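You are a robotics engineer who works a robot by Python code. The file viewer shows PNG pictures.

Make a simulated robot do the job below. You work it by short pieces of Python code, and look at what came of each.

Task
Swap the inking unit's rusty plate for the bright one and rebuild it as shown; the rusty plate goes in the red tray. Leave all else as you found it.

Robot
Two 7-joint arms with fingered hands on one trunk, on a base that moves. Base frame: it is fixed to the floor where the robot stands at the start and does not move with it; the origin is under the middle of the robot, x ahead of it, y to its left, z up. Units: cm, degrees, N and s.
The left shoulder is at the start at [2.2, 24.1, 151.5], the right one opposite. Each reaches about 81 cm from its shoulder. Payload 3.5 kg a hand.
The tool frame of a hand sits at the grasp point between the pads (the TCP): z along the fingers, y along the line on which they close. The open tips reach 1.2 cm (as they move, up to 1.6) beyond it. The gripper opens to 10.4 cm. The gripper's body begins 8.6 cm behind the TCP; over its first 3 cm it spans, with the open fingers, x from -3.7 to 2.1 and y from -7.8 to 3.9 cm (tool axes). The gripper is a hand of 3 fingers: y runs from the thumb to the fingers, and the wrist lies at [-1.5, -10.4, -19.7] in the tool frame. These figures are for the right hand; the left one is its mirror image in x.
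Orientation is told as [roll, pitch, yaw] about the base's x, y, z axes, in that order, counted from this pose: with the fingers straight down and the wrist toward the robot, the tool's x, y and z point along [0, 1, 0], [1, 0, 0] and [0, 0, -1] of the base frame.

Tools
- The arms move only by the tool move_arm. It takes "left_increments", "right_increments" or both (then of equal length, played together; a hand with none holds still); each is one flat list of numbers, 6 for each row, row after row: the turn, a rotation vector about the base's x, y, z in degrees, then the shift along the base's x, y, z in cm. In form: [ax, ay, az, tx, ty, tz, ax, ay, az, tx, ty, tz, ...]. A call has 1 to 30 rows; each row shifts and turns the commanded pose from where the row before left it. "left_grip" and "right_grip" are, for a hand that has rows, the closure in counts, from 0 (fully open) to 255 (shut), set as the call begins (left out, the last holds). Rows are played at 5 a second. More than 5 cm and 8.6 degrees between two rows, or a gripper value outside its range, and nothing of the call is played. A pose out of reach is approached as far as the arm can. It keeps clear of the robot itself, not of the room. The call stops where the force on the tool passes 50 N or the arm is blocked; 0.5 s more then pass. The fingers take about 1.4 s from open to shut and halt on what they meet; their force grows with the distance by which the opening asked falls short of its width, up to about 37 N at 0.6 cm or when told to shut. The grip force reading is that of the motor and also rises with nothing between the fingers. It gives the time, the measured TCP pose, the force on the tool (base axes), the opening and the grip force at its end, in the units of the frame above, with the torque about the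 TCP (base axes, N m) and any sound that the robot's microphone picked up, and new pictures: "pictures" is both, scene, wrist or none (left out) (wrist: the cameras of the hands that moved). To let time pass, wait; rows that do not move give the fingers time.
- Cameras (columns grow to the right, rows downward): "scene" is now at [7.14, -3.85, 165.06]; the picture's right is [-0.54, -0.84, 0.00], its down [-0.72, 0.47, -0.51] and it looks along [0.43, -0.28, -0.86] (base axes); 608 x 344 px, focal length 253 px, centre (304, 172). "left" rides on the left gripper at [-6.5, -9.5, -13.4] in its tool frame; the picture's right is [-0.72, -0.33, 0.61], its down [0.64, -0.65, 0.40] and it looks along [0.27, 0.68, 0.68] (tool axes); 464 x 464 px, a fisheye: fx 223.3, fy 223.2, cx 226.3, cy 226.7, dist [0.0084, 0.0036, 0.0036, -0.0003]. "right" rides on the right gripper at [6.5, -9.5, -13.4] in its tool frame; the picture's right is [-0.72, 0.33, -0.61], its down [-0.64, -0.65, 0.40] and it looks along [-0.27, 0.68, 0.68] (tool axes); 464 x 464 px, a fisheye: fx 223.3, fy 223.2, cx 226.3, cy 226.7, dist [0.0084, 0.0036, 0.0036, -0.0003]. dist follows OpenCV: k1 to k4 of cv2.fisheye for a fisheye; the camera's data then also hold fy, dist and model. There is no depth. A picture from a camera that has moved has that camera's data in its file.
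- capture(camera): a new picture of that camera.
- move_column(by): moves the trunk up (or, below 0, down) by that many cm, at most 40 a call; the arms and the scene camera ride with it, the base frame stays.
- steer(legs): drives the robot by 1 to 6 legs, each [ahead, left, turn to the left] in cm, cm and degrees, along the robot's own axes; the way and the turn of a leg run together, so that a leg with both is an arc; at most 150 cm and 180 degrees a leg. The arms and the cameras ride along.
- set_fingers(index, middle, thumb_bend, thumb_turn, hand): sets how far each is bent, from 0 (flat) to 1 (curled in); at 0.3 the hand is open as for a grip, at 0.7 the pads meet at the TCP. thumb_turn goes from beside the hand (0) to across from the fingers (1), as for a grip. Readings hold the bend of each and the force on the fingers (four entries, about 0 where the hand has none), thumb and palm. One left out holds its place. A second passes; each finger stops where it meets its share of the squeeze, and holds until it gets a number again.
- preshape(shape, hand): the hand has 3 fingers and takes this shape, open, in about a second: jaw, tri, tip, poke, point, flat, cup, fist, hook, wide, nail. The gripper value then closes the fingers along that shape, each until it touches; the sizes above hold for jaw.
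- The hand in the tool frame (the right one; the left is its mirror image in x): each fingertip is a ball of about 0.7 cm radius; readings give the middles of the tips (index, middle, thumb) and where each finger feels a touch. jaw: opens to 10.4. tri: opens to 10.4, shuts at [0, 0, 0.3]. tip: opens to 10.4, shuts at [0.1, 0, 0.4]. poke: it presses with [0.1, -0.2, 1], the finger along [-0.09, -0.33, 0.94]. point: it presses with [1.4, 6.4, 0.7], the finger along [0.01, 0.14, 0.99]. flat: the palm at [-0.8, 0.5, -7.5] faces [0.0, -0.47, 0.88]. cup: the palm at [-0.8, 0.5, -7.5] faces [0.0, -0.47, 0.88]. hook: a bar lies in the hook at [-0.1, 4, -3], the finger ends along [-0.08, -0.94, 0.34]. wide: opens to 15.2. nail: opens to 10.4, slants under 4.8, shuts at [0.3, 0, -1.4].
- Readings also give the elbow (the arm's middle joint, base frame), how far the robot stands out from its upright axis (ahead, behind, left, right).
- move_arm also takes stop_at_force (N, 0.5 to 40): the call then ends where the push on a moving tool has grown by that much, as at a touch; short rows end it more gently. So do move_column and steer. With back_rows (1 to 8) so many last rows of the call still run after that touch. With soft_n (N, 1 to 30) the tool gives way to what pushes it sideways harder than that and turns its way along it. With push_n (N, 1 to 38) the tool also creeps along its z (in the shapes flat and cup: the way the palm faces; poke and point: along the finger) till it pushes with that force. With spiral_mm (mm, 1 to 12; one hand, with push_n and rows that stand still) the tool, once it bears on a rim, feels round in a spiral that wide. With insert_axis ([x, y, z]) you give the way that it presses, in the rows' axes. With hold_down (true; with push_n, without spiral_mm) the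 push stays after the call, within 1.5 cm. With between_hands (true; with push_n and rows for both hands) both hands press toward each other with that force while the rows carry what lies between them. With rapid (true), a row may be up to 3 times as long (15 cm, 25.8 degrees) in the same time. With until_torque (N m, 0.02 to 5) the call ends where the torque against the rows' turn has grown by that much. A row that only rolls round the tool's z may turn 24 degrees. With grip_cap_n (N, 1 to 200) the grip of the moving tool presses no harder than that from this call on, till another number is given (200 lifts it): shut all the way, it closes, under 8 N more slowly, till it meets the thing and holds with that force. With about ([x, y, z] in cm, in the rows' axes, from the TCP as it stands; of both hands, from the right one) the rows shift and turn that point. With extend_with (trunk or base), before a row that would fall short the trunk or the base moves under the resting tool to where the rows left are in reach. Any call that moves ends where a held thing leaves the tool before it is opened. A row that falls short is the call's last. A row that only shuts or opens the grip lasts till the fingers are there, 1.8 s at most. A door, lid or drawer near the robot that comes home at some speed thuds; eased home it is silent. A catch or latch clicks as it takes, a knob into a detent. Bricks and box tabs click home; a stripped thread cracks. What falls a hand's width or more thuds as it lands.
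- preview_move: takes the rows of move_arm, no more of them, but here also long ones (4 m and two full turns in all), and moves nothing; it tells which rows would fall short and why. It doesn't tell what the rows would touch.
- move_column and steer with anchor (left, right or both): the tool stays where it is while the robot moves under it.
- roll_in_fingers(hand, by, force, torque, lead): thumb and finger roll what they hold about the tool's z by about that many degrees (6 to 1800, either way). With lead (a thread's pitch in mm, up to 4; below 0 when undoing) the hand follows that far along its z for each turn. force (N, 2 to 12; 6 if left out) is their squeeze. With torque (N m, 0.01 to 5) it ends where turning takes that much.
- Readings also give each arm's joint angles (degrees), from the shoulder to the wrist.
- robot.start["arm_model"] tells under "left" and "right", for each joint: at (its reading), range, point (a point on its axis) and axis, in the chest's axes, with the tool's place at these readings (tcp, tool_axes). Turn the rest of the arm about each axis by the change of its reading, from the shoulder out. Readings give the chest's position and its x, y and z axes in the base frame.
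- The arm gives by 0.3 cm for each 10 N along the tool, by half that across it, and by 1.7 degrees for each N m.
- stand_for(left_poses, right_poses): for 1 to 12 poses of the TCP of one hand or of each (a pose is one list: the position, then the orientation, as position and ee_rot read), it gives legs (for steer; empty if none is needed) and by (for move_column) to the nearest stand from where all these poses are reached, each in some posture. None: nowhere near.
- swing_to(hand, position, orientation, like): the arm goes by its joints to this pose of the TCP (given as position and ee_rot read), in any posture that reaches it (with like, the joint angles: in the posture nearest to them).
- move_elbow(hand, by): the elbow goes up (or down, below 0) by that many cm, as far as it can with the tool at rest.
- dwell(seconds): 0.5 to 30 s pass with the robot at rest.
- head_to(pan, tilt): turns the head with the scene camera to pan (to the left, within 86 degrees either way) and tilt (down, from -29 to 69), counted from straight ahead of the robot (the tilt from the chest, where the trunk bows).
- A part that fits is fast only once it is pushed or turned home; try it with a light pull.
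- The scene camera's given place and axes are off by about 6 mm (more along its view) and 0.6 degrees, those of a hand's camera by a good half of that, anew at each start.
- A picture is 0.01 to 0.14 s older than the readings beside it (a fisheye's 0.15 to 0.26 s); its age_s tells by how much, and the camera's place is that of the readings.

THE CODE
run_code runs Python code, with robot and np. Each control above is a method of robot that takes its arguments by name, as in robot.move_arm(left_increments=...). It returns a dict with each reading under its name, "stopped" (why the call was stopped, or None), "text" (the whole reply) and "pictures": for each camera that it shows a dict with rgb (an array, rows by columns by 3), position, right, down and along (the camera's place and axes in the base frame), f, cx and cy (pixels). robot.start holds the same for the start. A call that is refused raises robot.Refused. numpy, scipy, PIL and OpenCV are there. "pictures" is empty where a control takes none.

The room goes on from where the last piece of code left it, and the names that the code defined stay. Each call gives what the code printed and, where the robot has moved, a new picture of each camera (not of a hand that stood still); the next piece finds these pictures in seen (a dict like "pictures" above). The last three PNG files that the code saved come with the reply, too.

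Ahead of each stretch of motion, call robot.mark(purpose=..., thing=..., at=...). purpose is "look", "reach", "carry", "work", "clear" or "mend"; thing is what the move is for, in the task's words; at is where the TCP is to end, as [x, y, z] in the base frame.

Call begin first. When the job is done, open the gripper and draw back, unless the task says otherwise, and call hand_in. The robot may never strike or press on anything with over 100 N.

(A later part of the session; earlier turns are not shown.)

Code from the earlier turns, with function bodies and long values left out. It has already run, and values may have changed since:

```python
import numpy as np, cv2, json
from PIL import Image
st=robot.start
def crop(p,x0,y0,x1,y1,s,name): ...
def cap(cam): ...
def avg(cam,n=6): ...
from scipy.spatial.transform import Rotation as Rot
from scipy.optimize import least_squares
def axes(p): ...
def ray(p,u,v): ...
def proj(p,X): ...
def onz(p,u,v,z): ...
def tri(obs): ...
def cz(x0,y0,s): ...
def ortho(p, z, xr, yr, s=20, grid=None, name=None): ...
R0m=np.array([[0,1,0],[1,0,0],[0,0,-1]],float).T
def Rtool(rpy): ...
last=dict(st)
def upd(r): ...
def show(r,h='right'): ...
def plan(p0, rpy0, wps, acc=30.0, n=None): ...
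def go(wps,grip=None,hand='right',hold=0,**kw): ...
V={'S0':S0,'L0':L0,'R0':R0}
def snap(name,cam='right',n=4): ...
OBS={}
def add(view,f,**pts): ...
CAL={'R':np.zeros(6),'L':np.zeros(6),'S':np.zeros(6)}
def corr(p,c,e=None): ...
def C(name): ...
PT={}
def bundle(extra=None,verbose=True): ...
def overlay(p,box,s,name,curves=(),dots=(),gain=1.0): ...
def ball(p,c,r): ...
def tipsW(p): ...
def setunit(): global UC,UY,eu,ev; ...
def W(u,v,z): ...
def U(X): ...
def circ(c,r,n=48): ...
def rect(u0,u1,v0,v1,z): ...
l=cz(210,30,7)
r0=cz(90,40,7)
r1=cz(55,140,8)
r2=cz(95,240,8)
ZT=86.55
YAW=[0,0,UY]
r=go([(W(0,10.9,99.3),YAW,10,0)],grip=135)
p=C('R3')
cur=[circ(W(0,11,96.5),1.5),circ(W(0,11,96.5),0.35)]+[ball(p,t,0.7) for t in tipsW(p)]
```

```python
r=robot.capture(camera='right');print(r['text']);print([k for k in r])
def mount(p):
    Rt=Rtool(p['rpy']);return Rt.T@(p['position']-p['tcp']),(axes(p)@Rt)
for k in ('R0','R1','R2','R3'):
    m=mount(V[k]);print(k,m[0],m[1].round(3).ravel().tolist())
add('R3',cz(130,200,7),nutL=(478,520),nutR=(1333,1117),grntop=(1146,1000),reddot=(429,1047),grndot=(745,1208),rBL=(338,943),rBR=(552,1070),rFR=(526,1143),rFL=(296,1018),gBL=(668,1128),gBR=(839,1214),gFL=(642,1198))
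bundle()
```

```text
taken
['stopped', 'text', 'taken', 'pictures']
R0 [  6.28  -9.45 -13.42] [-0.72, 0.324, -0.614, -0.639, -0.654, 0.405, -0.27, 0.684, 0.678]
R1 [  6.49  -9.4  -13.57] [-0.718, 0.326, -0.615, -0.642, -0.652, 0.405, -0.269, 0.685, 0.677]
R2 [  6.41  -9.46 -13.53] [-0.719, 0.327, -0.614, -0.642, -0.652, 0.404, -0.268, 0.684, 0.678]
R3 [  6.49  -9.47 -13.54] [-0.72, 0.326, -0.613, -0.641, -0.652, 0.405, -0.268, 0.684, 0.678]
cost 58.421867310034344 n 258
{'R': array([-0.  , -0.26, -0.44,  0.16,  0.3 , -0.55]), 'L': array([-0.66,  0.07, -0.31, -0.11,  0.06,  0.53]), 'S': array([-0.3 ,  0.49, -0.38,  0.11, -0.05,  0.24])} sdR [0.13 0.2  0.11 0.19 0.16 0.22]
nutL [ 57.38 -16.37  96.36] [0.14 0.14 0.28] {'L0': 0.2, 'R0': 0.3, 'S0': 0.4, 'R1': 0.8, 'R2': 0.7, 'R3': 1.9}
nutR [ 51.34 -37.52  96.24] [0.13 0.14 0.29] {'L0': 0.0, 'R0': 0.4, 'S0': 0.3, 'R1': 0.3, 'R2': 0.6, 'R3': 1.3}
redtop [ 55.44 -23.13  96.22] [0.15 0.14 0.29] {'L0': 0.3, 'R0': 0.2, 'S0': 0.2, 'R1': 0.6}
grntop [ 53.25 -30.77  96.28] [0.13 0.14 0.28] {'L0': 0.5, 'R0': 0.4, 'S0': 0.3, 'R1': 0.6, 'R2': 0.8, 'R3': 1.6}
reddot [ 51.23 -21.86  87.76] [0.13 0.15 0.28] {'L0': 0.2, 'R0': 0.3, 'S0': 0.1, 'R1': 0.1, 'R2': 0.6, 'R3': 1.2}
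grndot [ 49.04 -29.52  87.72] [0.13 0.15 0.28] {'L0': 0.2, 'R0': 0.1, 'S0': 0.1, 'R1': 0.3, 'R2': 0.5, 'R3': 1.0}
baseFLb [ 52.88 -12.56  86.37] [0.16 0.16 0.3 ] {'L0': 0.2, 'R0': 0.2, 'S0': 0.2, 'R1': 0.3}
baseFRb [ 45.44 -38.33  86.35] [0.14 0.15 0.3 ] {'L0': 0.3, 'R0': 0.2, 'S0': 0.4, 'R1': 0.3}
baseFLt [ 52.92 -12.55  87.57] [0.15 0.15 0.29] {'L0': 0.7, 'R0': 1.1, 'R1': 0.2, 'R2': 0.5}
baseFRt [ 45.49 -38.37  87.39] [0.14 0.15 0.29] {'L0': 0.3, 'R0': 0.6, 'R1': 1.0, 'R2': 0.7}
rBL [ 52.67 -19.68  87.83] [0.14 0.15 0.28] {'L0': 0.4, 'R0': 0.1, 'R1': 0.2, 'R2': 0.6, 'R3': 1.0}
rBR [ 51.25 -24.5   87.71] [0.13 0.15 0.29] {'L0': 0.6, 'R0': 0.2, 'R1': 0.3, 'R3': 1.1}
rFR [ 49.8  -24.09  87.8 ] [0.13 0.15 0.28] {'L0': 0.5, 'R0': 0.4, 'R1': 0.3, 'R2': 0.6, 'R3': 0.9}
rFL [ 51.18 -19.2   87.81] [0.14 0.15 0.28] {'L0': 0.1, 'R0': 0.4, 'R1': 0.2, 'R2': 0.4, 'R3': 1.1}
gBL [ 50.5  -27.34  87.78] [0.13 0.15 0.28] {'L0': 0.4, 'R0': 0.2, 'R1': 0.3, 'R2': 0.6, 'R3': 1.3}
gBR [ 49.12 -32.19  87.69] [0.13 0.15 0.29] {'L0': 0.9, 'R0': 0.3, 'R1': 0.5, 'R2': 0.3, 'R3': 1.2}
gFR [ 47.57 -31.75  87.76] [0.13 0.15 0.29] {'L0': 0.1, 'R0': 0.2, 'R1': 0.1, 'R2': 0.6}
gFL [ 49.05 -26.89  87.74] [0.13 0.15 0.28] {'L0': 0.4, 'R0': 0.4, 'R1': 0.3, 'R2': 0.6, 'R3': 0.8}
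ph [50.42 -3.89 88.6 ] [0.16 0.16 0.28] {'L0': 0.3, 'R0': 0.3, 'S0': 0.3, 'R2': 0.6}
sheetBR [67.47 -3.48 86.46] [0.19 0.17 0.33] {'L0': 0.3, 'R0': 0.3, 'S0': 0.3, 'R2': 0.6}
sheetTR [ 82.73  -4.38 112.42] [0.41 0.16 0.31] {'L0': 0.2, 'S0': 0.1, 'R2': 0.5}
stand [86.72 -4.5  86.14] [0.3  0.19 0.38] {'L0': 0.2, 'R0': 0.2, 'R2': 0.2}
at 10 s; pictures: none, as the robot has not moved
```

```python
q=avg('right',4)
print(q['position'],V['R3']['position'],seen['right']['position'])
print(np.degrees(Rot.from_matrix(axes(q)@axes(V['R3']).T).as_rotvec()))
g=lambda p:cv2.cvtColor(p['rgb'],cv2.COLOR_RGB2GRAY).astype(np.float32)[240:380,120:330]
print(cv2.phaseCorrelate(g(q),g(V['R3'])))
def fk(h,q,chest,cax):
    m=st['arm_model'][h];P_=np.array(m['tcp'],float);A=np.array(m['tool_axes'],float).T;pts=[np.array(x,float) for x in m['point']]
    for j in range(6,-1,-1):
        ax=np.array(m['axis'][j],float);ax/=np.linalg.norm(ax);Rj=Rot.from_rotvec(ax*np.radians(q[j]-m['at'][j])).as_matrix();o=np.array(m['point'][j])
        P_=o+Rj@(P_-o);A=Rj@A
    M=np.array(cax,float).T
    return np.array(chest)+M@P_,Rot.from_matrix(M@A@R0m.T).as_euler('xyz',degrees=True)
print(fk('right',last['right_joint angles'],last['chest position'],last['chest axes']),last['right_position'],last['right_ee_rot'],last['chest position'],last['chest axes'])
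# pose of this view from the points of the earlier views
keep={k:OBS[k].pop('R3') for k in list(OBS) if 'R3' in OBS[k]}
bundle(verbose=False)
def resect(view,obs,pts=None,prior=(0.3,0.2)):
    pts=pts or PT;q0=C(view);X=np.array([pts[k] for k in obs]);uv=np.array(list(obs.values()))
    f=lambda e:np.r_[((proj(corr(q0,e),X)-uv)/0.3).ravel(),e[:3]/prior[0],e[3:]/prior[1]]
    s=least_squares(f,np.zeros(6));A=axes(q0)
    print('rot(base)',A.T@s.x[:3],'shift(base)',A.T@s.x[3:],'rms px',np.sqrt(np.mean(s.fun[:-6]**2))*0.3);return corr(q0,s.x)
resect('R3',keep);
```

```text
[ 50.26  -7.63 112.51] [ 50.26  -7.63 112.51] [ 50.26  -7.63 112.51]
[0. 0. 0.]
((-0.004610273076167459, 0.005100329607230947), 0.9926882599300317)
(array([ 57.42, -16.42,  99.  ]), array([ -0.25,   0.28, -15.98])) [57.49, -16.53, 98.95] [-0.3, 0.3, -16.0] [11.47, 1.88, 134.41] [[0.9837, 0.1746, -0.0435], [-0.1748, 0.9846, 0.0], [0.0428, 0.0076, 0.9991]]
cost 42.22442369781597 n 228
{'R': array([ 0.12, -0.09, -0.26,  0.18,  0.27, -0.51]), 'L': array([-0.39,  0.01, -0.28, -0.15, -0.04,  0.63]), 'S': array([-0.2 ,  0.51, -0.24,  0.05, -0.11,  0.42])} sdR [0.14 0.2  0.11 0.2  0.17 0.23]
rot(base) [ 0.06 -0.2  -0.09] shift(base) [-0.05 -0.14  0.34] rms px 0.25606127409258467
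at 10 s; pictures: none, as the robot has not moved
```

```python
for k in keep: OBS[k]['R3']=keep[k]
EV={}
def bundle(extra=None,verbose=True):
    names=[k for k in OBS if len(OBS[k])>=2]; views=sorted({v for k in names for v in OBS[k]})
    X0=[tri([(C(v),uv) for v,uv in OBS[k].items()])[0] for k in names]
    x0=np.r_[CAL['R'],CAL['L'],CAL['S'],np.zeros(6*len(views)),np.ravel(X0)]
    def f(x):
        cal={'R':x[:6],'L':x[6:12],'S':x[12:18]};E=x[18:18+6*len(views)].reshape(-1,6);X=x[18+6*len(views):].reshape(-1,3)
        res=[x[:12]/0.3,x[12:18]/0.55,(E/np.array([.1,.1,.1,.11,.11,.11])).ravel()]
        for j,v in enumerate(views):
            q=corr(V[v],cal[v[0]],E[j]);idx=[i for i,k in enumerate(names) if v in OBS[k]]
            res.append(((proj(q,X[idx])-np.array([OBS[names[i]][v] for i in idx]))/0.3).ravel())
        D=dict(zip(names,X))
        flat=np.array([D[k][2] for k in ('reddot','grndot','rBL','rBR','rFR','rFL','gBL','gBR','gFR','gFL')]);res.append((flat-flat.mean())/0.02)
        res.append([(D['nutL'][2]-D['nutR'][2])/0.03])
        if extra: res.append(extra(cal,D,dict(zip(views,E))))
        return np.concatenate(res)
    s=least_squares(f,x0,loss='soft_l1',f_scale=2)
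    x=s.x;CAL['R'],CAL['L'],CAL['S']=x[:6],x[6:12],x[12:18]
    for j,v in enumerate(views): EV[v]=x[18+6*j:24+6*j]
    cov=np.linalg.inv(s.jac.T@s.jac);sd=np.sqrt(np.diag(cov))
    X=x[18+6*len(views):].reshape(-1,3);SD=sd[18+6*len(views):].reshape(-1,3)
    print('cost',s.cost,'n',len(s.fun));print(CAL,'sdR',sd[:6])
    for k,p,d in zip(names,X,SD):
        PT[k]=p
        if verbose: print(k,p,d,{v:round(float(np.linalg.norm(proj(C(v),p)-uv)),1) for v,uv in OBS[k].items()})
def C(name): return corr(V[name],CAL[name[0]],EV.get(name))
MP=np.array([6.48,-9.47,-13.45]);MA=np.array([[-0.7193,0.3258,-0.6139],[-0.641,-0.6525,0.4048],[-0.2688,0.6843,0.6778]]);u_,_,vt=np.linalg.svd(MA);MA=u_@vt
def mountcam(c=None):
    return corr(dict(V['R0'],position=MP,right=MA[0],down=MA[1],along=MA[2]),CAL['R'] if c is None else c)
def toolof(q):
    m=mountcam();Rt=axes(q).T@axes(m);return q['position']-Rt@m['position'],Rot.from_matrix(Rt@R0m.T).as_euler('xyz',degrees=True)
FT=[((-0.01,3.2,0.39),cz(130,200,7)(691,290)),((0.58,5.8,0.32),cz(160,180,7)(513,273)),((-1.12,5.9,0.38),cz(160,180,7)(595,349))]
def ex(cal,D,E):
    m=mountcam(cal['R']);return np.concatenate([(proj(m,np.array(t))-uv)/0.8 for t,uv in FT])
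bundle(ex);setunit();print(UC,UY,EV)
for k in ('R0','R1','R2','R3'): print(k,toolof(C(k)),V[k]['tcp'],V[k]['rpy'])
```

```text
cost 62.16096766399732 n 275
{'R': array([-0.03,  0.11, -0.27,  0.09,  0.18, -0.53]), 'L': array([-0.36,  0.13, -0.31, -0.15,  0.06,  0.6 ]), 'S': array([-0.21,  0.54, -0.25,  0.  , -0.07,  0.24])} sdR [0.16 0.17 0.16 0.08 0.07 0.24]
nutL [ 57.57 -16.47  96.38] [0.17 0.14 0.19] {'L0': 0.2, 'R0': 0.1, 'S0': 0.4, 'R1': 0.4, 'R2': 0.2, 'R3': 0.2}
nutR [ 51.38 -37.57  96.38] [0.15 0.15 0.19] {'L0': 0.1, 'R0': 0.1, 'S0': 0.3, 'R1': 0.1, 'R2': 0.1, 'R3': 0.2}
redtop [ 55.55 -23.22  96.29] [0.17 0.14 0.2 ] {'L0': 0.3, 'R0': 0.2, 'S0': 0.2, 'R1': 0.3}
grntop [ 53.33 -30.85  96.39] [0.15 0.14 0.19] {'L0': 0.5, 'R0': 0.4, 'S0': 0.3, 'R1': 0.2, 'R2': 0.3, 'R3': 0.1}
reddot [ 51.39 -21.95  87.82] [0.16 0.13 0.2 ] {'L0': 0.2, 'R0': 0.2, 'S0': 0.1, 'R1': 0.1, 'R2': 0.0, 'R3': 0.1}
grndot [ 49.15 -29.6   87.82] [0.16 0.14 0.2 ] {'L0': 0.2, 'R0': 0.3, 'S0': 0.1, 'R1': 0.1, 'R2': 0.2, 'R3': 0.1}
baseFLb [ 53.08 -12.67  86.4 ] [0.19 0.14 0.22] {'L0': 0.1, 'R0': 0.1, 'S0': 0.2, 'R1': 0.2}
baseFRb [ 45.52 -38.4   86.45] [0.17 0.15 0.22] {'L0': 0.3, 'R0': 0.1, 'S0': 0.4, 'R1': 0.2}
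baseFLt [ 53.12 -12.66  87.58] [0.17 0.14 0.21] {'L0': 0.6, 'R0': 0.9, 'R1': 0.1, 'R2': 0.8}
baseFRt [ 45.56 -38.44  87.48] [0.16 0.15 0.21] {'L0': 0.3, 'R0': 0.7, 'R1': 0.9, 'R2': 0.3}
rBL [ 52.85 -19.79  87.83] [0.16 0.13 0.2 ] {'L0': 0.4, 'R0': 0.3, 'R1': 0.4, 'R2': 0.3, 'R3': 0.2}
rBR [ 51.37 -24.59  87.81] [0.16 0.14 0.2 ] {'L0': 0.7, 'R0': 0.1, 'R1': 0.1, 'R3': 0.3}
rFR [ 49.95 -24.19  87.82] [0.16 0.13 0.2 ] {'L0': 0.5, 'R0': 0.5, 'R1': 0.5, 'R2': 0.6, 'R3': 0.3}
rFL [ 51.36 -19.3   87.82] [0.16 0.13 0.2 ] {'L0': 0.1, 'R0': 0.4, 'R1': 0.4, 'R2': 0.1, 'R3': 0.0}
gBL [ 50.63 -27.44  87.82] [0.16 0.14 0.2 ] {'L0': 0.5, 'R0': 0.1, 'R1': 0.1, 'R2': 0.3, 'R3': 0.1}
gBR [ 49.21 -32.26  87.82] [0.16 0.14 0.2 ] {'L0': 0.9, 'R0': 0.2, 'R1': 0.4, 'R2': 0.3, 'R3': 0.3}
gFR [ 47.69 -31.83  87.82] [0.16 0.14 0.2 ] {'L0': 0.1, 'R0': 0.1, 'R1': 0.3, 'R2': 0.2}
gFL [ 49.17 -26.97  87.82] [0.16 0.14 0.2 ] {'L0': 0.4, 'R0': 0.4, 'R1': 0.3, 'R2': 0.1, 'R3': 0.3}
ph [50.66 -3.97 88.57] [0.18 0.15 0.21] {'L0': 0.3, 'R0': 0.3, 'S0': 0.2, 'R2': 0.1}
sheetBR [67.72 -3.63 86.49] [0.23 0.17 0.24] {'L0': 0.3, 'R0': 0.3, 'S0': 0.3, 'R2': 0.2}
sheetTR [ 82.86  -4.51 112.52] [0.4  0.18 0.22] {'L0': 0.2, 'S0': 0.1, 'R2': 0.1}
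stand [86.95 -4.73 86.26] [0.36 0.2  0.29] {'L0': 0.0, 'R0': 0.1, 'R2': 0.1}
[ 54.47 -27.02] -16.339865809260367 {'L0': array([-0.03,  0.01, -0.03, -0.02,  0.01,  0.06]), 'R0': array([ 0.01, -0.06, -0.07, -0.02,  0.08, -0.02]), 'R1': array([-0.03,  0.02,  0.03, -0.08,  0.05,  0.01]), 'R2': array([ 0.02, -0.01, -0.03, -0.03, -0.03,  0.01]), 'R3': array([-0.01,  0.07,  0.05,  0.22, -0.05, -0.07]), 'S0': array([-0.01,  0.02, -0.01,  0.  , -0.  ,  0.01])}
R0 (array([ 31.41, -43.44, 100.4 ]), array([-0.1 ,  0.06,  0.04])) [ 31.48 -43.2  100.47] [-0.1  0.   0.1]
R1 (array([ 41.93, -27.23, 106.97]), array([  0.05,   0.15, -29.11])) [ 41.9  -27.23 106.92] [  0.1   0.2 -29.1]
R2 (array([ 56.03, -17.97, 107.13]), array([  0.18,   0.04, -18.9 ])) [ 56.   -17.94 107.07] [  0.2   0.  -19. ]
R3 (array([ 57.53, -16.64,  99.25]), array([ -0.27,   0.25, -16.06])) [ 57.49 -16.53  98.95] [ -0.3   0.3 -16. ]
at 10 s; pictures: none, as the robot has not moved
```

```python
cur={'p':toolof(C('R3'))[0],'r':toolof(C('R3'))[1]}
def sync(): cur['p']=np.array(last['right_position'],float);cur['r']=np.array(last['right_ee_rot'],float)
LOG=[]
def go(wps,grip=None,hold=0,**kw):
    rows=plan(cur['p'],cur['r'],wps)
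    if len(rows)+hold>30: rows=plan(cur['p'],cur['r'],wps,n=30-hold)
    if hold: rows=np.vstack([rows,np.zeros((hold,6))])
    a={'right_increments':[float(x) for x in rows.ravel()]}
    if grip is not None: a['right_grip']=int(grip)
    r=upd(robot.move_arm(**a,**kw)); show(r)
    cur['p']=np.array(wps[-1][0],float)
    for w in wps:
        if w[1] is not None: cur['r']=np.array(w[1],float)
    d=np.array(r['right_position'])-cur['p'];print('   reading-cmd',d,np.array(r['right_ee_rot'])-cur['r'],'U(reading)',U(r['right_position']),'j6',r['right_joint angles'][5])
    if r['stopped'] or np.linalg.norm(d)>0.7: sync();print('   synced to reading')
    return r
def grip(c,n=1,**kw):
    r=upd(robot.move_arm(right_increments=[0.]*(6*n),right_grip=int(c),**kw));show(r);return r
YAW=[0,0,UY]
r=go([(W(0.04,11.03,96.2),YAW,5,0)],grip=150,stop_at_force=6)
if not r['stopped']:
    snap('R4')
    r=grip(255,grip_cap_n=6);print(r['text'])
    snap('R5')
    ims=[]
    for k in ('R4','R5'):
        p=C(k);ims.append(overlay(p,(170,220,270,320),7,None,[circ(PT['nutL'],1.5)]+[ball(p,t,0.7) for t in tipsW(V[k])[[0,2]]],gain=1.3))
    Image.fromarray(np.hstack(ims)).save('a.png')
```

```text
t 11.6 stopped: None | position=[57.48, -16.39, 96.31] ee_rot=[0.2, -0.2, -16.1] contact_force=[-0.2, -0.1, 0.1] moment=[0.0, 0.0, 0.0] opening=4.38 grip_force=0.1 finger forces=[0.0, 0.0, 0.1, 0.0, 0.0, 0.2] fingertips=[[0.0, 2.78, 0.32], [-0.93, -0.51, -4.8], [-0.04, -3.0, 0.27]] elbow=[23.92, -26.74, 104.91]
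    right joints allow a turn about the tool's z of : [60.0, -240.0]
   reading-cmd [-0.13  0.06  0.11] [ 0.2  -0.2   0.24] U(reading) [-0.11 11.05 96.31] j6 -89.9
t 13.5 stopped: None | position=[57.48, -16.37, 96.33] ee_rot=[0.3, -0.2, -16.1] contact_force=[-0.2, 1.2, 0.2] moment=[-0.01, -0.01, 0.03] opening=2.5 grip_force=4.8 finger forces=[4.1, 0.1, 0.0, 0.1, 3.9, 0.1] fingertips=[[-0.09, 1.9, 0.37], [-0.89, -0.4, -5.42], [0.03, -2.2, 0.31]] elbow=[23.92, -26.74, 104.91]
    left_mean force : [-0.07, 0.11, -0.04]
    right_mean force : [-0.19, 0.02, 0.2]
    right_touch : [[-0.09, 1.43, 0.37], None, [-0.04, -1.57, 0.31]]
    right joints allow a turn about the tool's z of : [60.0, -240.0]
t: 13.5
left_position: [24.85, 32.74, 85.39]
left_ee_rot: [-0.1, 0.0, 10.1]
left_contact_force: [-0.2, 0.0, -0.2]
left_mean force: [-0.07, 0.11, -0.04]
left_moment: [-0.03, 0.01, -0.01]
left_opening: 10.37
left_grip_force: 0.1
left_shape: jaw
left_bend: [0.3, 0.3, 0.3, 0.97]
left_finger forces: [0.1, 0.0, 0.0, 0.0, 0.0, 0.1]
left_fingertips: [[-0.61, 5.82, 0.38], [1.18, 5.88, 0.39], [-0.02, -5.97, 0.2]]
left_joint angles: [-45.2, 43.1, -13.7, 128.9, -14.7, -43.7, 54.6]
left_elbow: [-8.6, 42.97, 117.16]
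right_position: [57.48, -16.37, 96.33]
right_ee_rot: [0.3, -0.2, -16.1]
right_contact_force: [-0.2, 1.2, 0.2]
right_mean force: [-0.19, 0.02, 0.2]
right_moment: [-0.01, -0.01, 0.03]
right_opening: 2.5
right_grip_force: 4.8
right_shape: tip
right_bend: [0.6, 0.97, 0.59, 1.0]
right_finger forces: [4.1, 0.1, 0.0, 0.1, 3.9, 0.1]
right_fingertips: [[-0.09, 1.9, 0.37], [-0.89, -0.4, -5.42], [0.03, -2.2, 0.31]]
right_touch: [[-0.09, 1.43, 0.37], -, [-0.04, -1.57, 0.31]]
right_joint angles: [7.4, 13.3, -12.3, 117.1, -9.5, -89.9, 38.9]
right_elbow: [23.92, -26.74, 104.91]
right joints allow a turn about the tool's z of: [60.0, -240.0]
trunk travel left (down, up): [-43.9, 31.5]
robot x, y, heading: [10.09, 1.53, 10.2]
stands out: [48.1, 24.0, 51.8, 36.4]
chest position: [11.48, 1.89, 134.41]
chest axes: [[0.9837, 0.1747, -0.0435], [-0.1748, 0.9846, 0.0], [0.0429, 0.0076, 0.9991]]
head pan, tilt: [-33.0, 59.1]
at 14 s; pictures: scene, right, a.png
```

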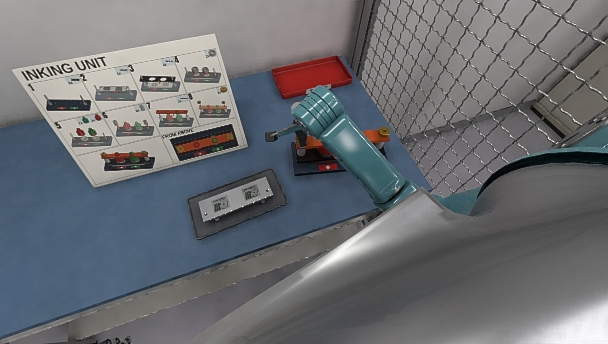

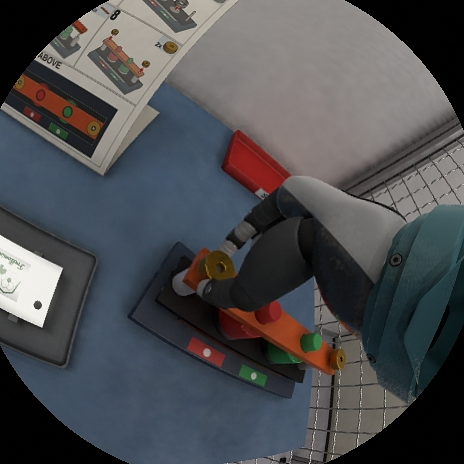

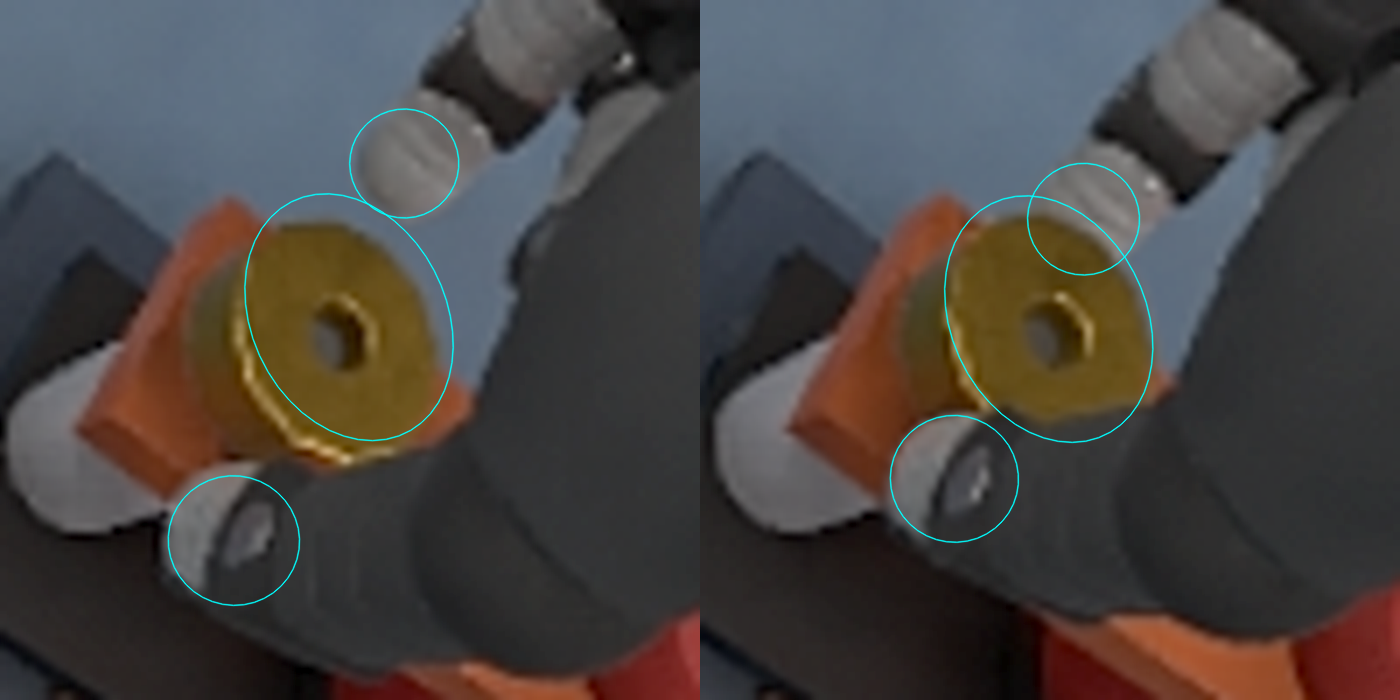

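```python
def patchmatch(view,X,ref,n=(0,0,1.),h=6,sr=5,up=4):
    q=C(view) if isinstance(view,str) else view;rf=C(ref) if isinstance(ref,str) else ref
    c=proj(q,X);n=np.array(n,float)
    g=np.arange(-h*up,h*up+1)/up;uu,vv=np.meshgrid(c[0]+g,c[1]+g)
    D=rays(q,uu,vv);o=q['position'];t=((X-o)@n)/(D@n);Pw=o+D*t[...,None]
    m=proj(rf,Pw).astype(np.float32);T=cv2.remap(rf['rgb'].astype(np.float32),m[...,0],m[...,1],cv2.INTER_CUBIC)
    g=np.arange(-(h+sr)*up,(h+sr)*up+1)/up;uu,vv=np.meshgrid(c[0]+g,c[1]+g)
    I=cv2.remap(q['rgb'].astype(np.float32),uu.astype(np.float32),vv.astype(np.float32),cv2.INTER_CUBIC)
    M=cv2.matchTemplate(I,T,cv2.TM_CCOEFF_NORMED);j,i=np.unravel_index(M.argmax(),M.shape)
    if min(i,j)==0 or i==M.shape[1]-1 or j==M.shape[0]-1: return None,0
    dx=0.5*(M[j,i-1]-M[j,i+1])/(M[j,i-1]-2*M[j,i]+M[j,i+1]);dy=0.5*(M[j-1,i]-M[j+1,i])/(M[j-1,i]-2*M[j,i]+M[j+1,i])
    return c+np.array([i+dx,j+dy])/up-sr,float(M[j,i])
def rays(p,u,v):
    x=(u-p['cx'])/p['f'];y=(v-p['cy'])/p.get('fy',p['f'])
    if p.get('model')=='fisheye':
        td=np.maximum(np.hypot(x,y),1e-9);k=p['dist'];t=td
        for i in range(8): t=td/(1+k[0]*t**2+k[1]*t**4+k[2]*t**6+k[3]*t**8)
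        d=np.stack([np.sin(t)*x/td,np.sin(t)*y/td,np.cos(t)],-1)
    else: d=np.stack([x,y,np.ones_like(x)],-1)
    return d@axes(p)
LM={k:(PT[k].copy(),dict(C('R3')),(0,0,1.)) for k in ('reddot','grndot','rBL','rBR','rFR','rFL','gBL','gBR','gFR','gFL')}
# features on the sheet, whose plane is known
sR=C('S0');sBL=onz(sR,*cz(0,70,6)(513,877),PT['sheetBR'][2]);sn=np.cross(sBL-PT['sheetBR'],PT['sheetTR']-PT['sheetBR']);sn/=np.linalg.norm(sn)
rf=dict(C('R3'));gI=cv2.cvtColor(rf['rgb'],cv2.COLOR_RGB2GRAY);mk=np.zeros_like(gI);cv2.fillPoly(mk,[np.int32([[20,110],[92,165],[150,70],[190,30],[150,20],[60,70]])],255)
for i,c in enumerate(cv2.goodFeaturesToTrack(gI,10,0.05,14,mask=mk)[:,0]):
    o,d=ray(rf,*c);LM['sh%d'%i]=(o+d*((PT['sheetBR']-o)@sn)/(d@sn),rf,sn)
def locate(view,thr=0.9,use=None,quiet=False):
    EV.pop(view,None);q0=C(view);obs={}
    for k,(X,rf,n) in LM.items():
        if use and not k.startswith(use): continue
        c=proj(q0,X)
        if np.hypot(c[0]-226,c[1]-227)>250 or c.min()<10 or c.max()>453: continue
        uv,s=patchmatch(q0,X,rf,n,h=5,sr=6)
        if s>thr: obs[k]=uv
    if len(obs)<3: print(view,'too few landmarks',list(obs));return np.array(V[view]['tcp']),np.array(V[view]['rpy'])
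    X=np.array([LM[k][0] for k in obs]);uv=np.array(list(obs.values()));w=np.array([0.7 if k.startswith('sh') else 0.25 for k in obs])[:,None]
    f=lambda e:np.r_[((proj(corr(V[view],CAL['R'],e),X)-uv)/w).ravel(),e[:3]/0.12,e[3:]/0.2]
    s=least_squares(f,np.zeros(6),loss='soft_l1',f_scale=2);EV[view]=s.x
    t,rp=toolof(C(view))
    if not quiet: print(view,'n',len(obs),'(labels %d)'%sum(not k.startswith('sh') for k in obs),'rms',round(float(np.sqrt(np.mean(s.fun[:-6]**2))),2),'U',U(t),'rpy',rp,'| minus reading',t-V[view]['tcp'],rp-V[view]['rpy'],'| minus cmd',t-cur['p'])
    return t,rp
locate('R4');locate('R5')
robot.mark(purpose='work',thing='left nut',at=W(0,11,96.5).tolist())
r=upd(robot.roll_in_fingers(hand='right',by=-720,force=6,lead=-1.25));show(r)
snap('R6');locate('R6')
ims=[]
for k in ('R5','R6'):
    p=C(k);ims.append(overlay(p,(170,220,270,320),7,None,[circ(PT['nutL'],1.5)],gain=1.3))
Image.fromarray(np.hstack(ims)).save('a.png')
```

```text
R4 n 19 (labels 10) rms 0.28 U [-0.01 11.07 96.44] rpy [  0.05  -0.32 -15.8 ] | minus reading [ 0.1  -0.01  0.13] [-0.15 -0.12  0.3 ] | minus cmd [-0.03  0.05  0.24]
R5 n 19 (labels 10) rms 0.31 U [-0.   11.12 96.2 ] rpy [  0.07  -0.32 -15.8 ] | minus reading [ 0.12  0.02 -0.13] [-0.23 -0.12  0.3 ] | minus cmd [-0.02  0.09  0.  ]
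t 66.4 stopped: None | position=[57.37, -16.36, 96.86] ee_rot=[-0.2, 0.0, 163.7] contact_force=[-0.4, 1.1, 0.2] moment=[-0.03, 0.01, 0.0] opening=3.4 grip_force=0.1 finger forces=[0.0, 0.0, 0.0, 0.0, 0.0, 0.0] fingertips=[[-0.09, 2.43, 0.41], [-0.96, -0.37, -4.7], [0.02, -2.51, 0.32]] elbow=[43.53, -30.61, 120.9]
    left_mean force : [-0.06, -0.07, 0.07]
    right_mean force : [-0.49, -0.08, -0.06]
    fingers rolled : -720.0
    strokes : 5
R6 n 6 (labels 0) rms 0.21 U [ 0.11 10.91 96.73] rpy [ -0.11   0.05 163.65] | minus reading [ 0.28 -0.22 -0.13] [ 0.09  0.05 -0.05] | minus cmd [ 0.03 -0.13  0.53]
at 66 s; pictures: scene, right, a.png
```

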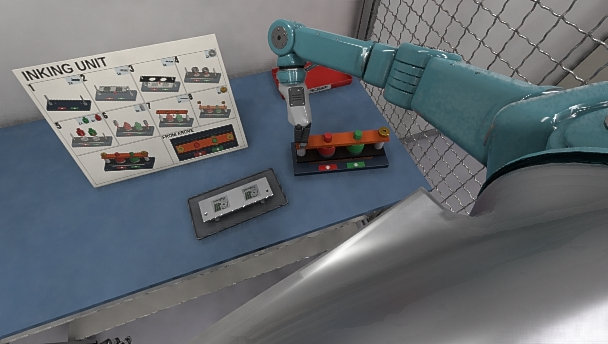

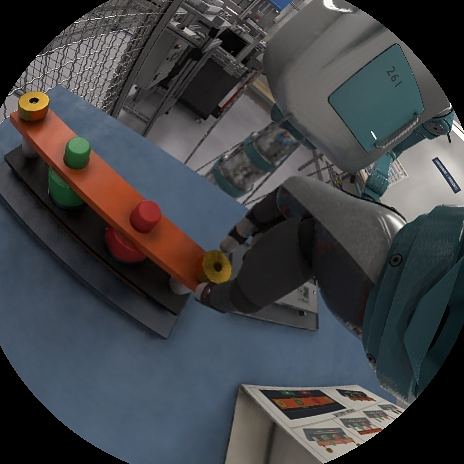

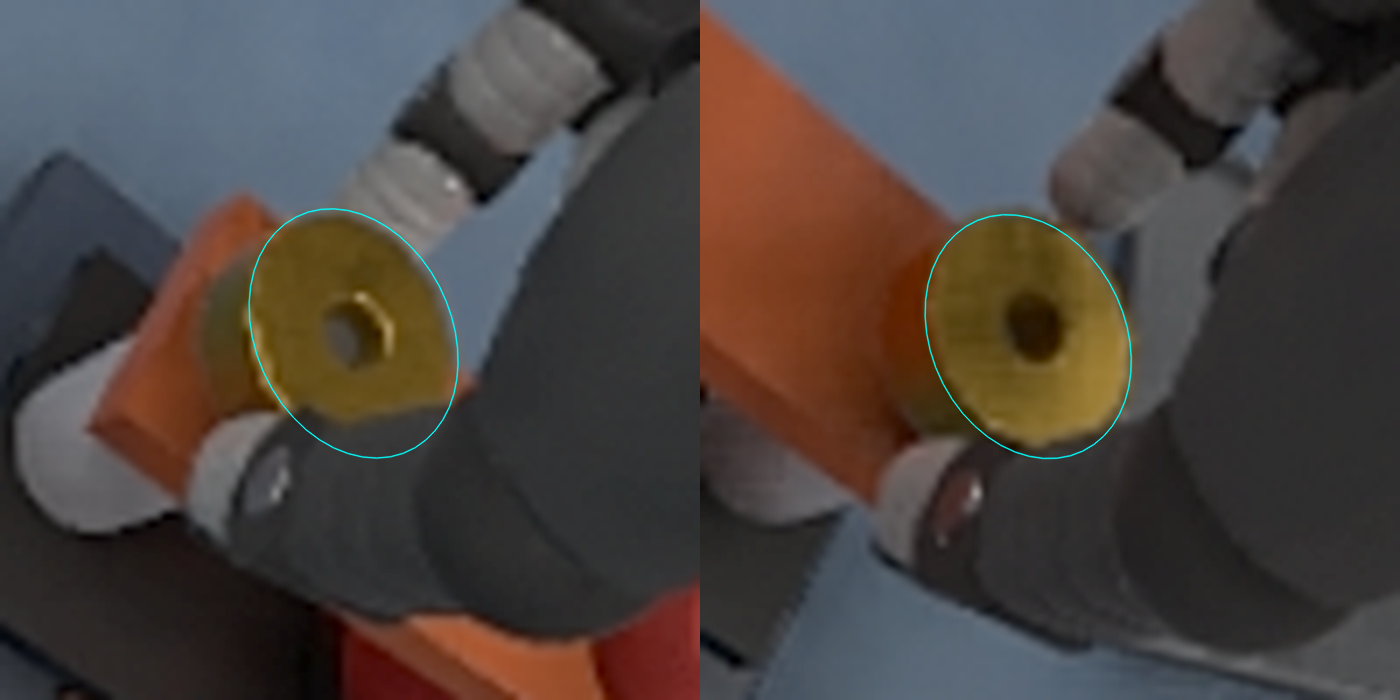

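```python
print(last['right_joint angles'],last["right joints allow a turn about the tool's z of"],last['stands out'])
p=C('R6')
cur_=[circ(PT[k],0.4) for k in ('nutL','nutR','redtop','grntop')]+[rect(-1.9,1.9,-12.5,12.5,95.05),rect(-2.95,2.95,-12.5,12.5,89.95),rect(-5.3,5.3,-13.4,13.4,87.75)]
overlay(p,(0,80,250,350),6,'a.png',cur_,gain=1.3)
overlay(p,(220,370,420,464),6,'b.png',[],[v[0] for k,v in LM.items() if k.startswith('sh')]+[PT['sheetBR']],gain=1.0)
S3=snap('S3','scene');crop(S3,280,110,400,190,10,'c.png')
```

```text
[60.4, 31.2, -63.3, 58.8, 91.1, -107.1, -128.1] [60.0, -240.0] [59.3, 24.0, 51.7, 44.8]
at 66 s; pictures: a.png, b.png, c.png
```

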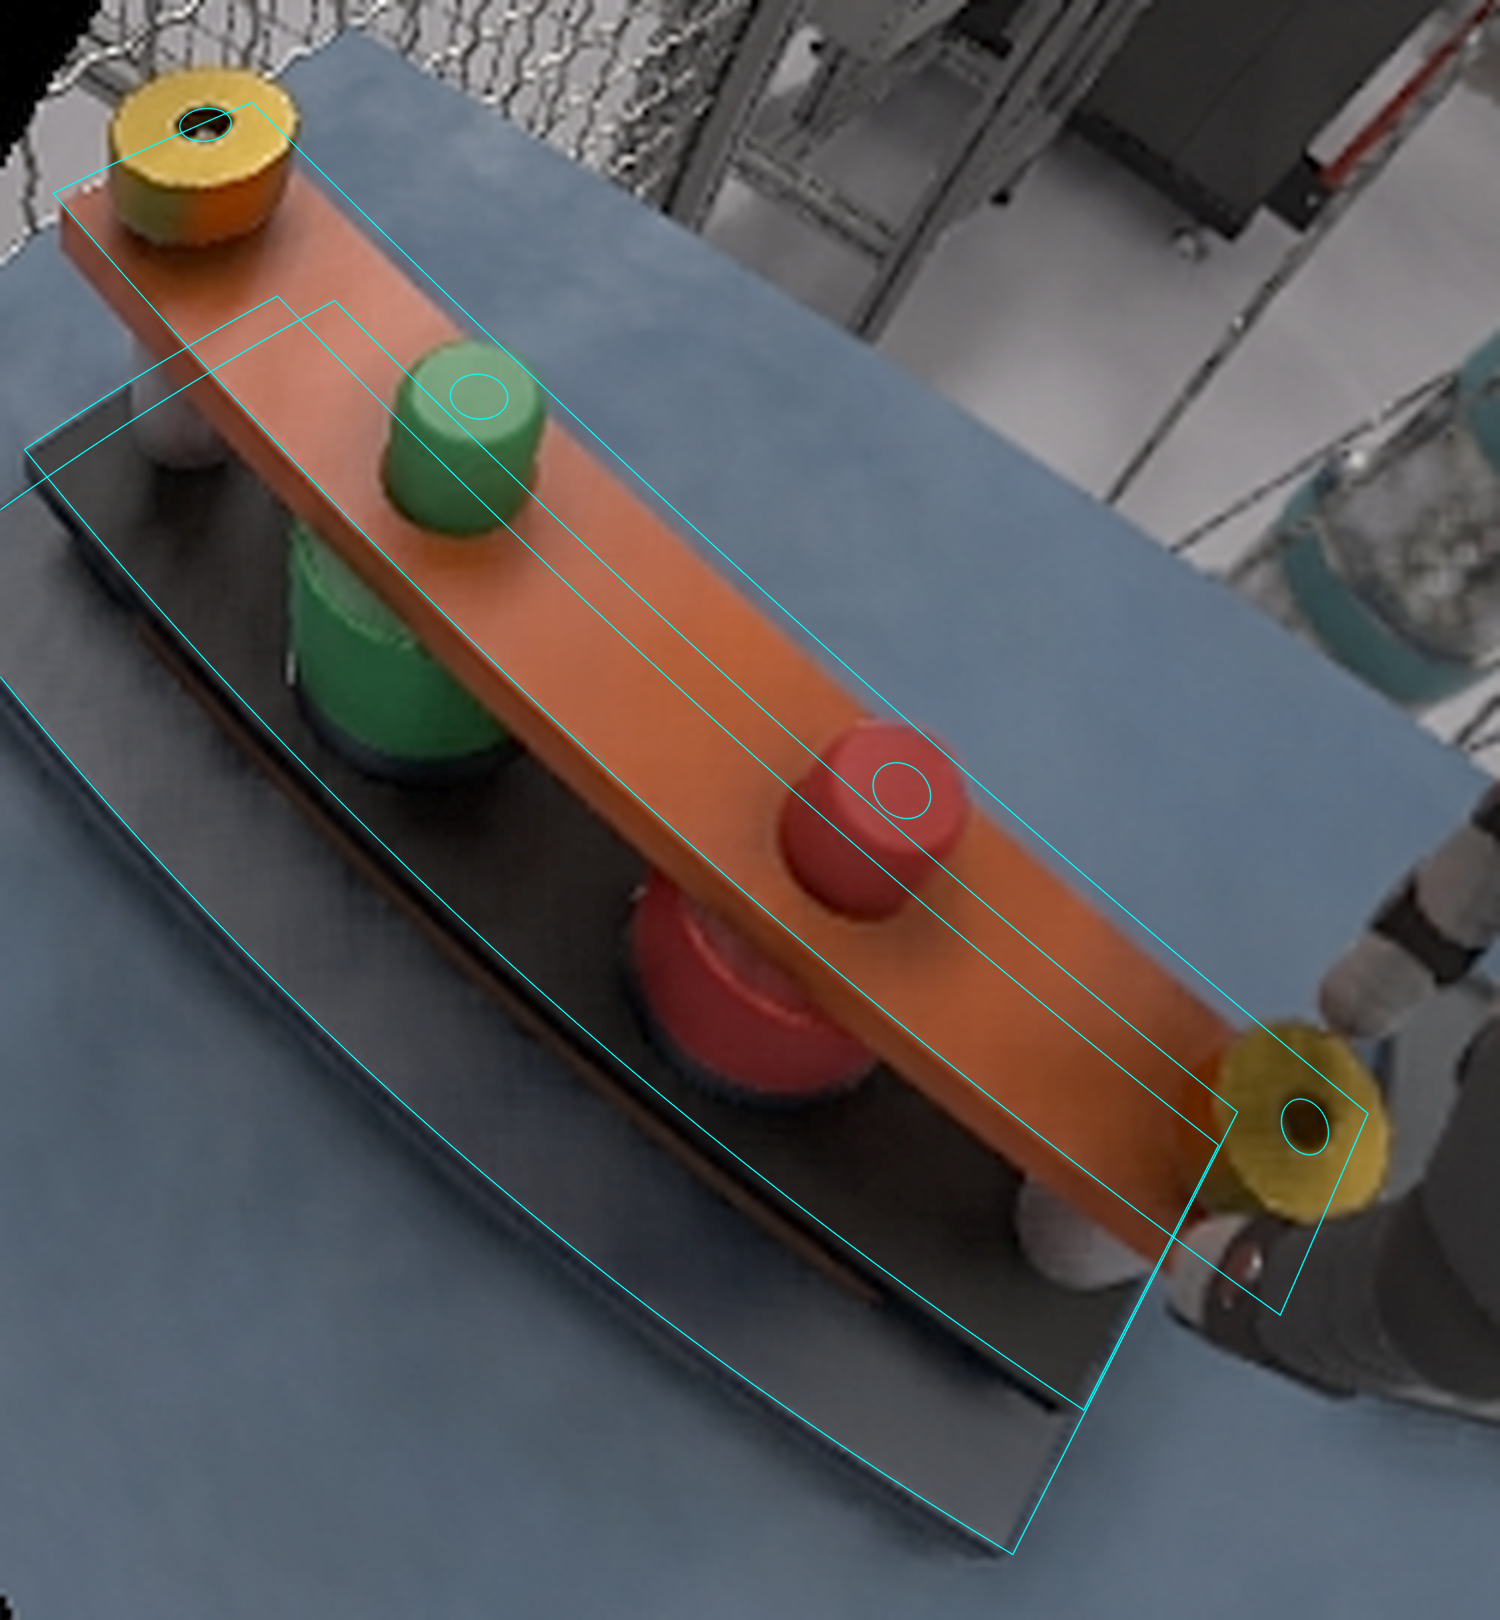

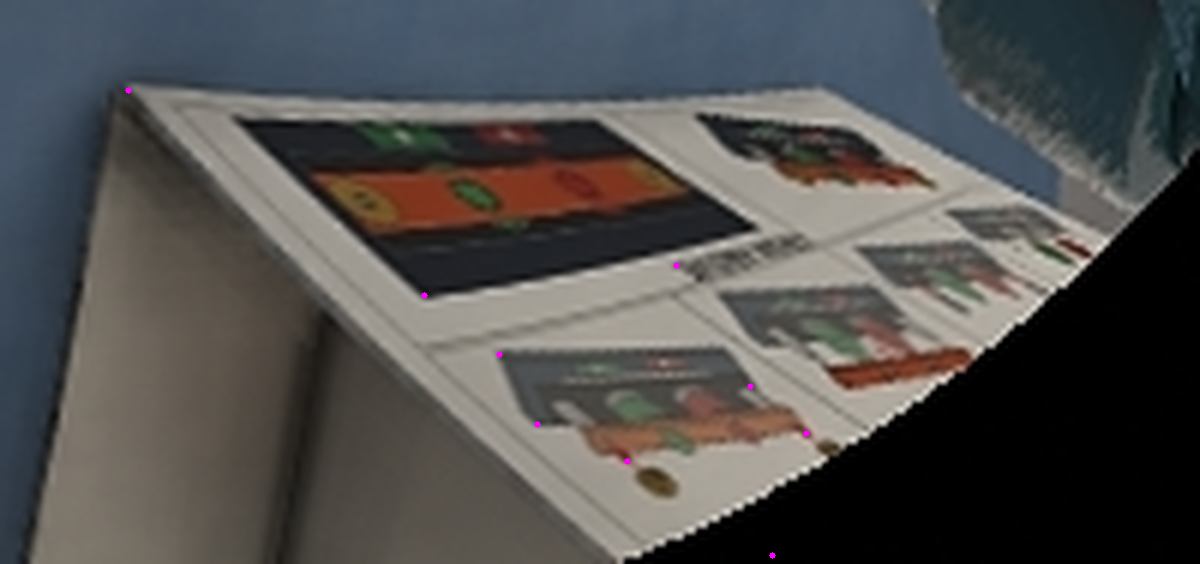

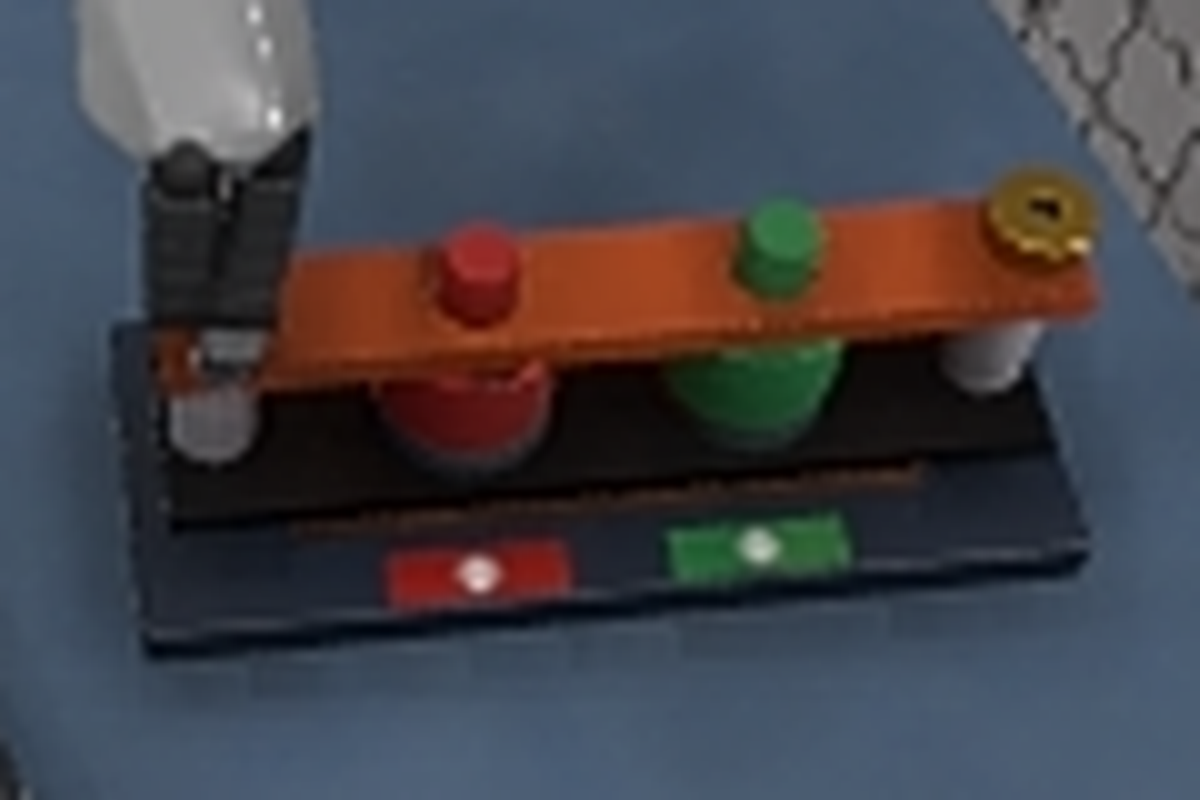

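```python
add('R6',cz(0,80,6),nutR=(204,122),grntop=(476,392),redtop=(899,790))
add('R6',cz(220,370,6),sheetBR=(126,86))
for v in ('R2','R3','R4','R5','R6'):
    for k,(X,rf,n) in LM.items():
        if v in OBS.get(k,{}): continue
        c=proj(C(v),X)
        if np.hypot(c[0]-226,c[1]-227)>250 or c.min()<10 or c.max()>453: continue
        if v=='R6' and not k.startswith('sh'): continue
        uv,s=patchmatch(v,X,rf,n,h=5,sr=4)
        if s>0.92: OBS.setdefault(k,{})[v]=uv
add('R5',cz(170,220,7),nutL=(358,332))
add('R4',cz(170,220,7),nutL=(340,335))
bundle(ex,verbose=False);setunit();print(UC,UY,PT['nutL'],PT['nutR'],PT['reddot'])
for k in ('R0','R1','R2','R3','R4','R5','R6'): t,rp=toolof(C(k));print(k,U(t),t-V[k]['tcp'],rp-V[k]['rpy'])
def onaxis(q,uv,xy):
    s=least_squares(lambda z:proj(q,np.r_[xy,z])-uv,[96.]);return s.x[0],s.fun
print(onaxis(C('R6'),cz(170,220,7)(1034-700,327),PT['nutL'][:2]))
def relm():
    for k in list(LM):
        if k in PT:
            v='R3';rf=dict(C(v));LM[k]=(PT[k].copy(),rf,LM[k][2])
relm()
```

```text
cost 74.30606955020738 n 435
{'R': array([-0.06,  0.01, -0.4 ,  0.13,  0.18, -0.58]), 'L': array([-0.46,  0.18, -0.32, -0.16,  0.06,  0.52]), 'S': array([-0.27,  0.58, -0.34, -0.02, -0.09,  0.3 ])} sdR [0.14 0.13 0.12 0.06 0.07 0.1 ]
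[ 54.34 -26.98] -16.312020696656248 [ 57.42 -16.45  96.44] [ 51.26 -37.51  96.43] [ 51.24 -21.92  87.88]
R0 [-17.4  -22.21 100.41] [-0.08 -0.22 -0.06] [ 0.05  0.05 -0.08]
R1 [-11.87  -3.75 106.96] [-0.01 -0.02  0.04] [-0.05 -0.04 -0.04]
R2 [ -0.98   9.1  107.07] [-0.05 -0.04 -0.  ] [-0.03  0.07  0.08]
R3 [ 0.08 10.78 99.26] [-0.05 -0.13  0.31] [ 0.16 -0.08 -0.23]
R4 [ 0.05 11.03 96.46] [ 0.01 -0.02  0.15] [ 0.02 -0.16  0.14]
R5 [ 0.06 11.08 96.23] [ 0.02  0.01 -0.1 ] [-0.09 -0.17  0.13]
R6 [ 0.04 10.96 96.72] [ 0.08 -0.11 -0.14] [ 0.09  0.05 -0.05]
(np.float64(96.5814545440134), array([0.11, 0.25]))
at 66 s; pictures: none, as the robot has not moved
```

```python
sync()
robot.mark(purpose='work',thing='left nut',at=W(0,11,96.8).tolist())
r=upd(robot.move_arm(right_increments=[0,0,0,0.03,-0.05,-0.35]));show(r)
r=upd(robot.roll_in_fingers(hand='right',by=-900,force=6,lead=-1.0));show(r);print(r['text'][-600:])
sync();snap('R7');locate('R7')
p=C('R7');overlay(p,(160,210,280,330),8,'a.png',[circ(PT['nutL'],1.5),circ(PT['nutL'],0.37),circ(PT['nutL']+[0,0,0.4],0.37)],gain=1.3);
```

```text
t 67.1 stopped: None | position=[57.46, -16.25, 96.59] ee_rot=[-0.1, 0.0, 163.6] contact_force=[-0.4, 0.5, 0.7] moment=[-0.02, 0.02, -0.02] opening=3.4 grip_force=0.2 finger forces=[0.0, 0.0, 0.0, 0.1, 0.1, 0.0] fingertips=[[-0.09, 2.43, 0.41], [-0.96, -0.37, -4.7], [0.02, -2.51, 0.32]] elbow=[43.34, -30.5, 121.1]
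    right joints allow a turn about the tool's z of : [240.0, -60.0]
t 129.1 stopped: None | position=[57.45, -16.4, 96.75] ee_rot=[-1.2, -0.1, -155.5] contact_force=[1.1, -0.1, 0.6] moment=[0.01, 0.0, 0.01] opening=2.91 grip_force=0.1 finger forces=[0.6, 0.0, 0.0, 0.1, 0.6, 0.0] fingertips=[[0.0, 2.11, 0.42], [-0.76, -0.2, -5.87], [-0.09, -2.17, 0.26]] elbow=[44.81, -27.89, 122.6]
    left_mean force : [-0.07, -0.07, -0.14]
    right_mean force : [-0.1, -0.07, -0.26]
    right_touch : [[0.12, 1.46, 0.37], None, [-0.24, -1.52, 0.24]]
    fingers rolled : -580.0
    strokes : 7
ger forces: [0.6, 0.0, 0.0, 0.1, 0.6, 0.0]
right_fingertips: [[0.0, 2.11, 0.42], [-0.76, -0.2, -5.87], [-0.09, -2.17, 0.26]]
right_touch: [[0.12, 1.46, 0.37], -, [-0.24, -1.52, 0.24]]
right_joint angles: [65.5, 26.1, -75.2, 60.3, 81.0, -114.8, -160.1]
right_elbow: [44.81, -27.89, 122.6]
trunk travel left (down, up): [-44.0, 31.4]
robot x, y, heading: [10.09, 1.53, 10.2]
stands out: [59.5, 24.0, 51.7, 42.0]
chest position: [11.61, 1.81, 134.6]
chest axes: [[0.9837, 0.1746, -0.0428], [-0.1748, 0.9846, 0.0], [0.0421, 0.0075, 0.9991]]
head pan, tilt: [-33.0, 59.1]
fingers rolled: -580.0
strokes: 7
R7 too few landmarks []
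at 129 s; pictures: scene, right, a.png
```

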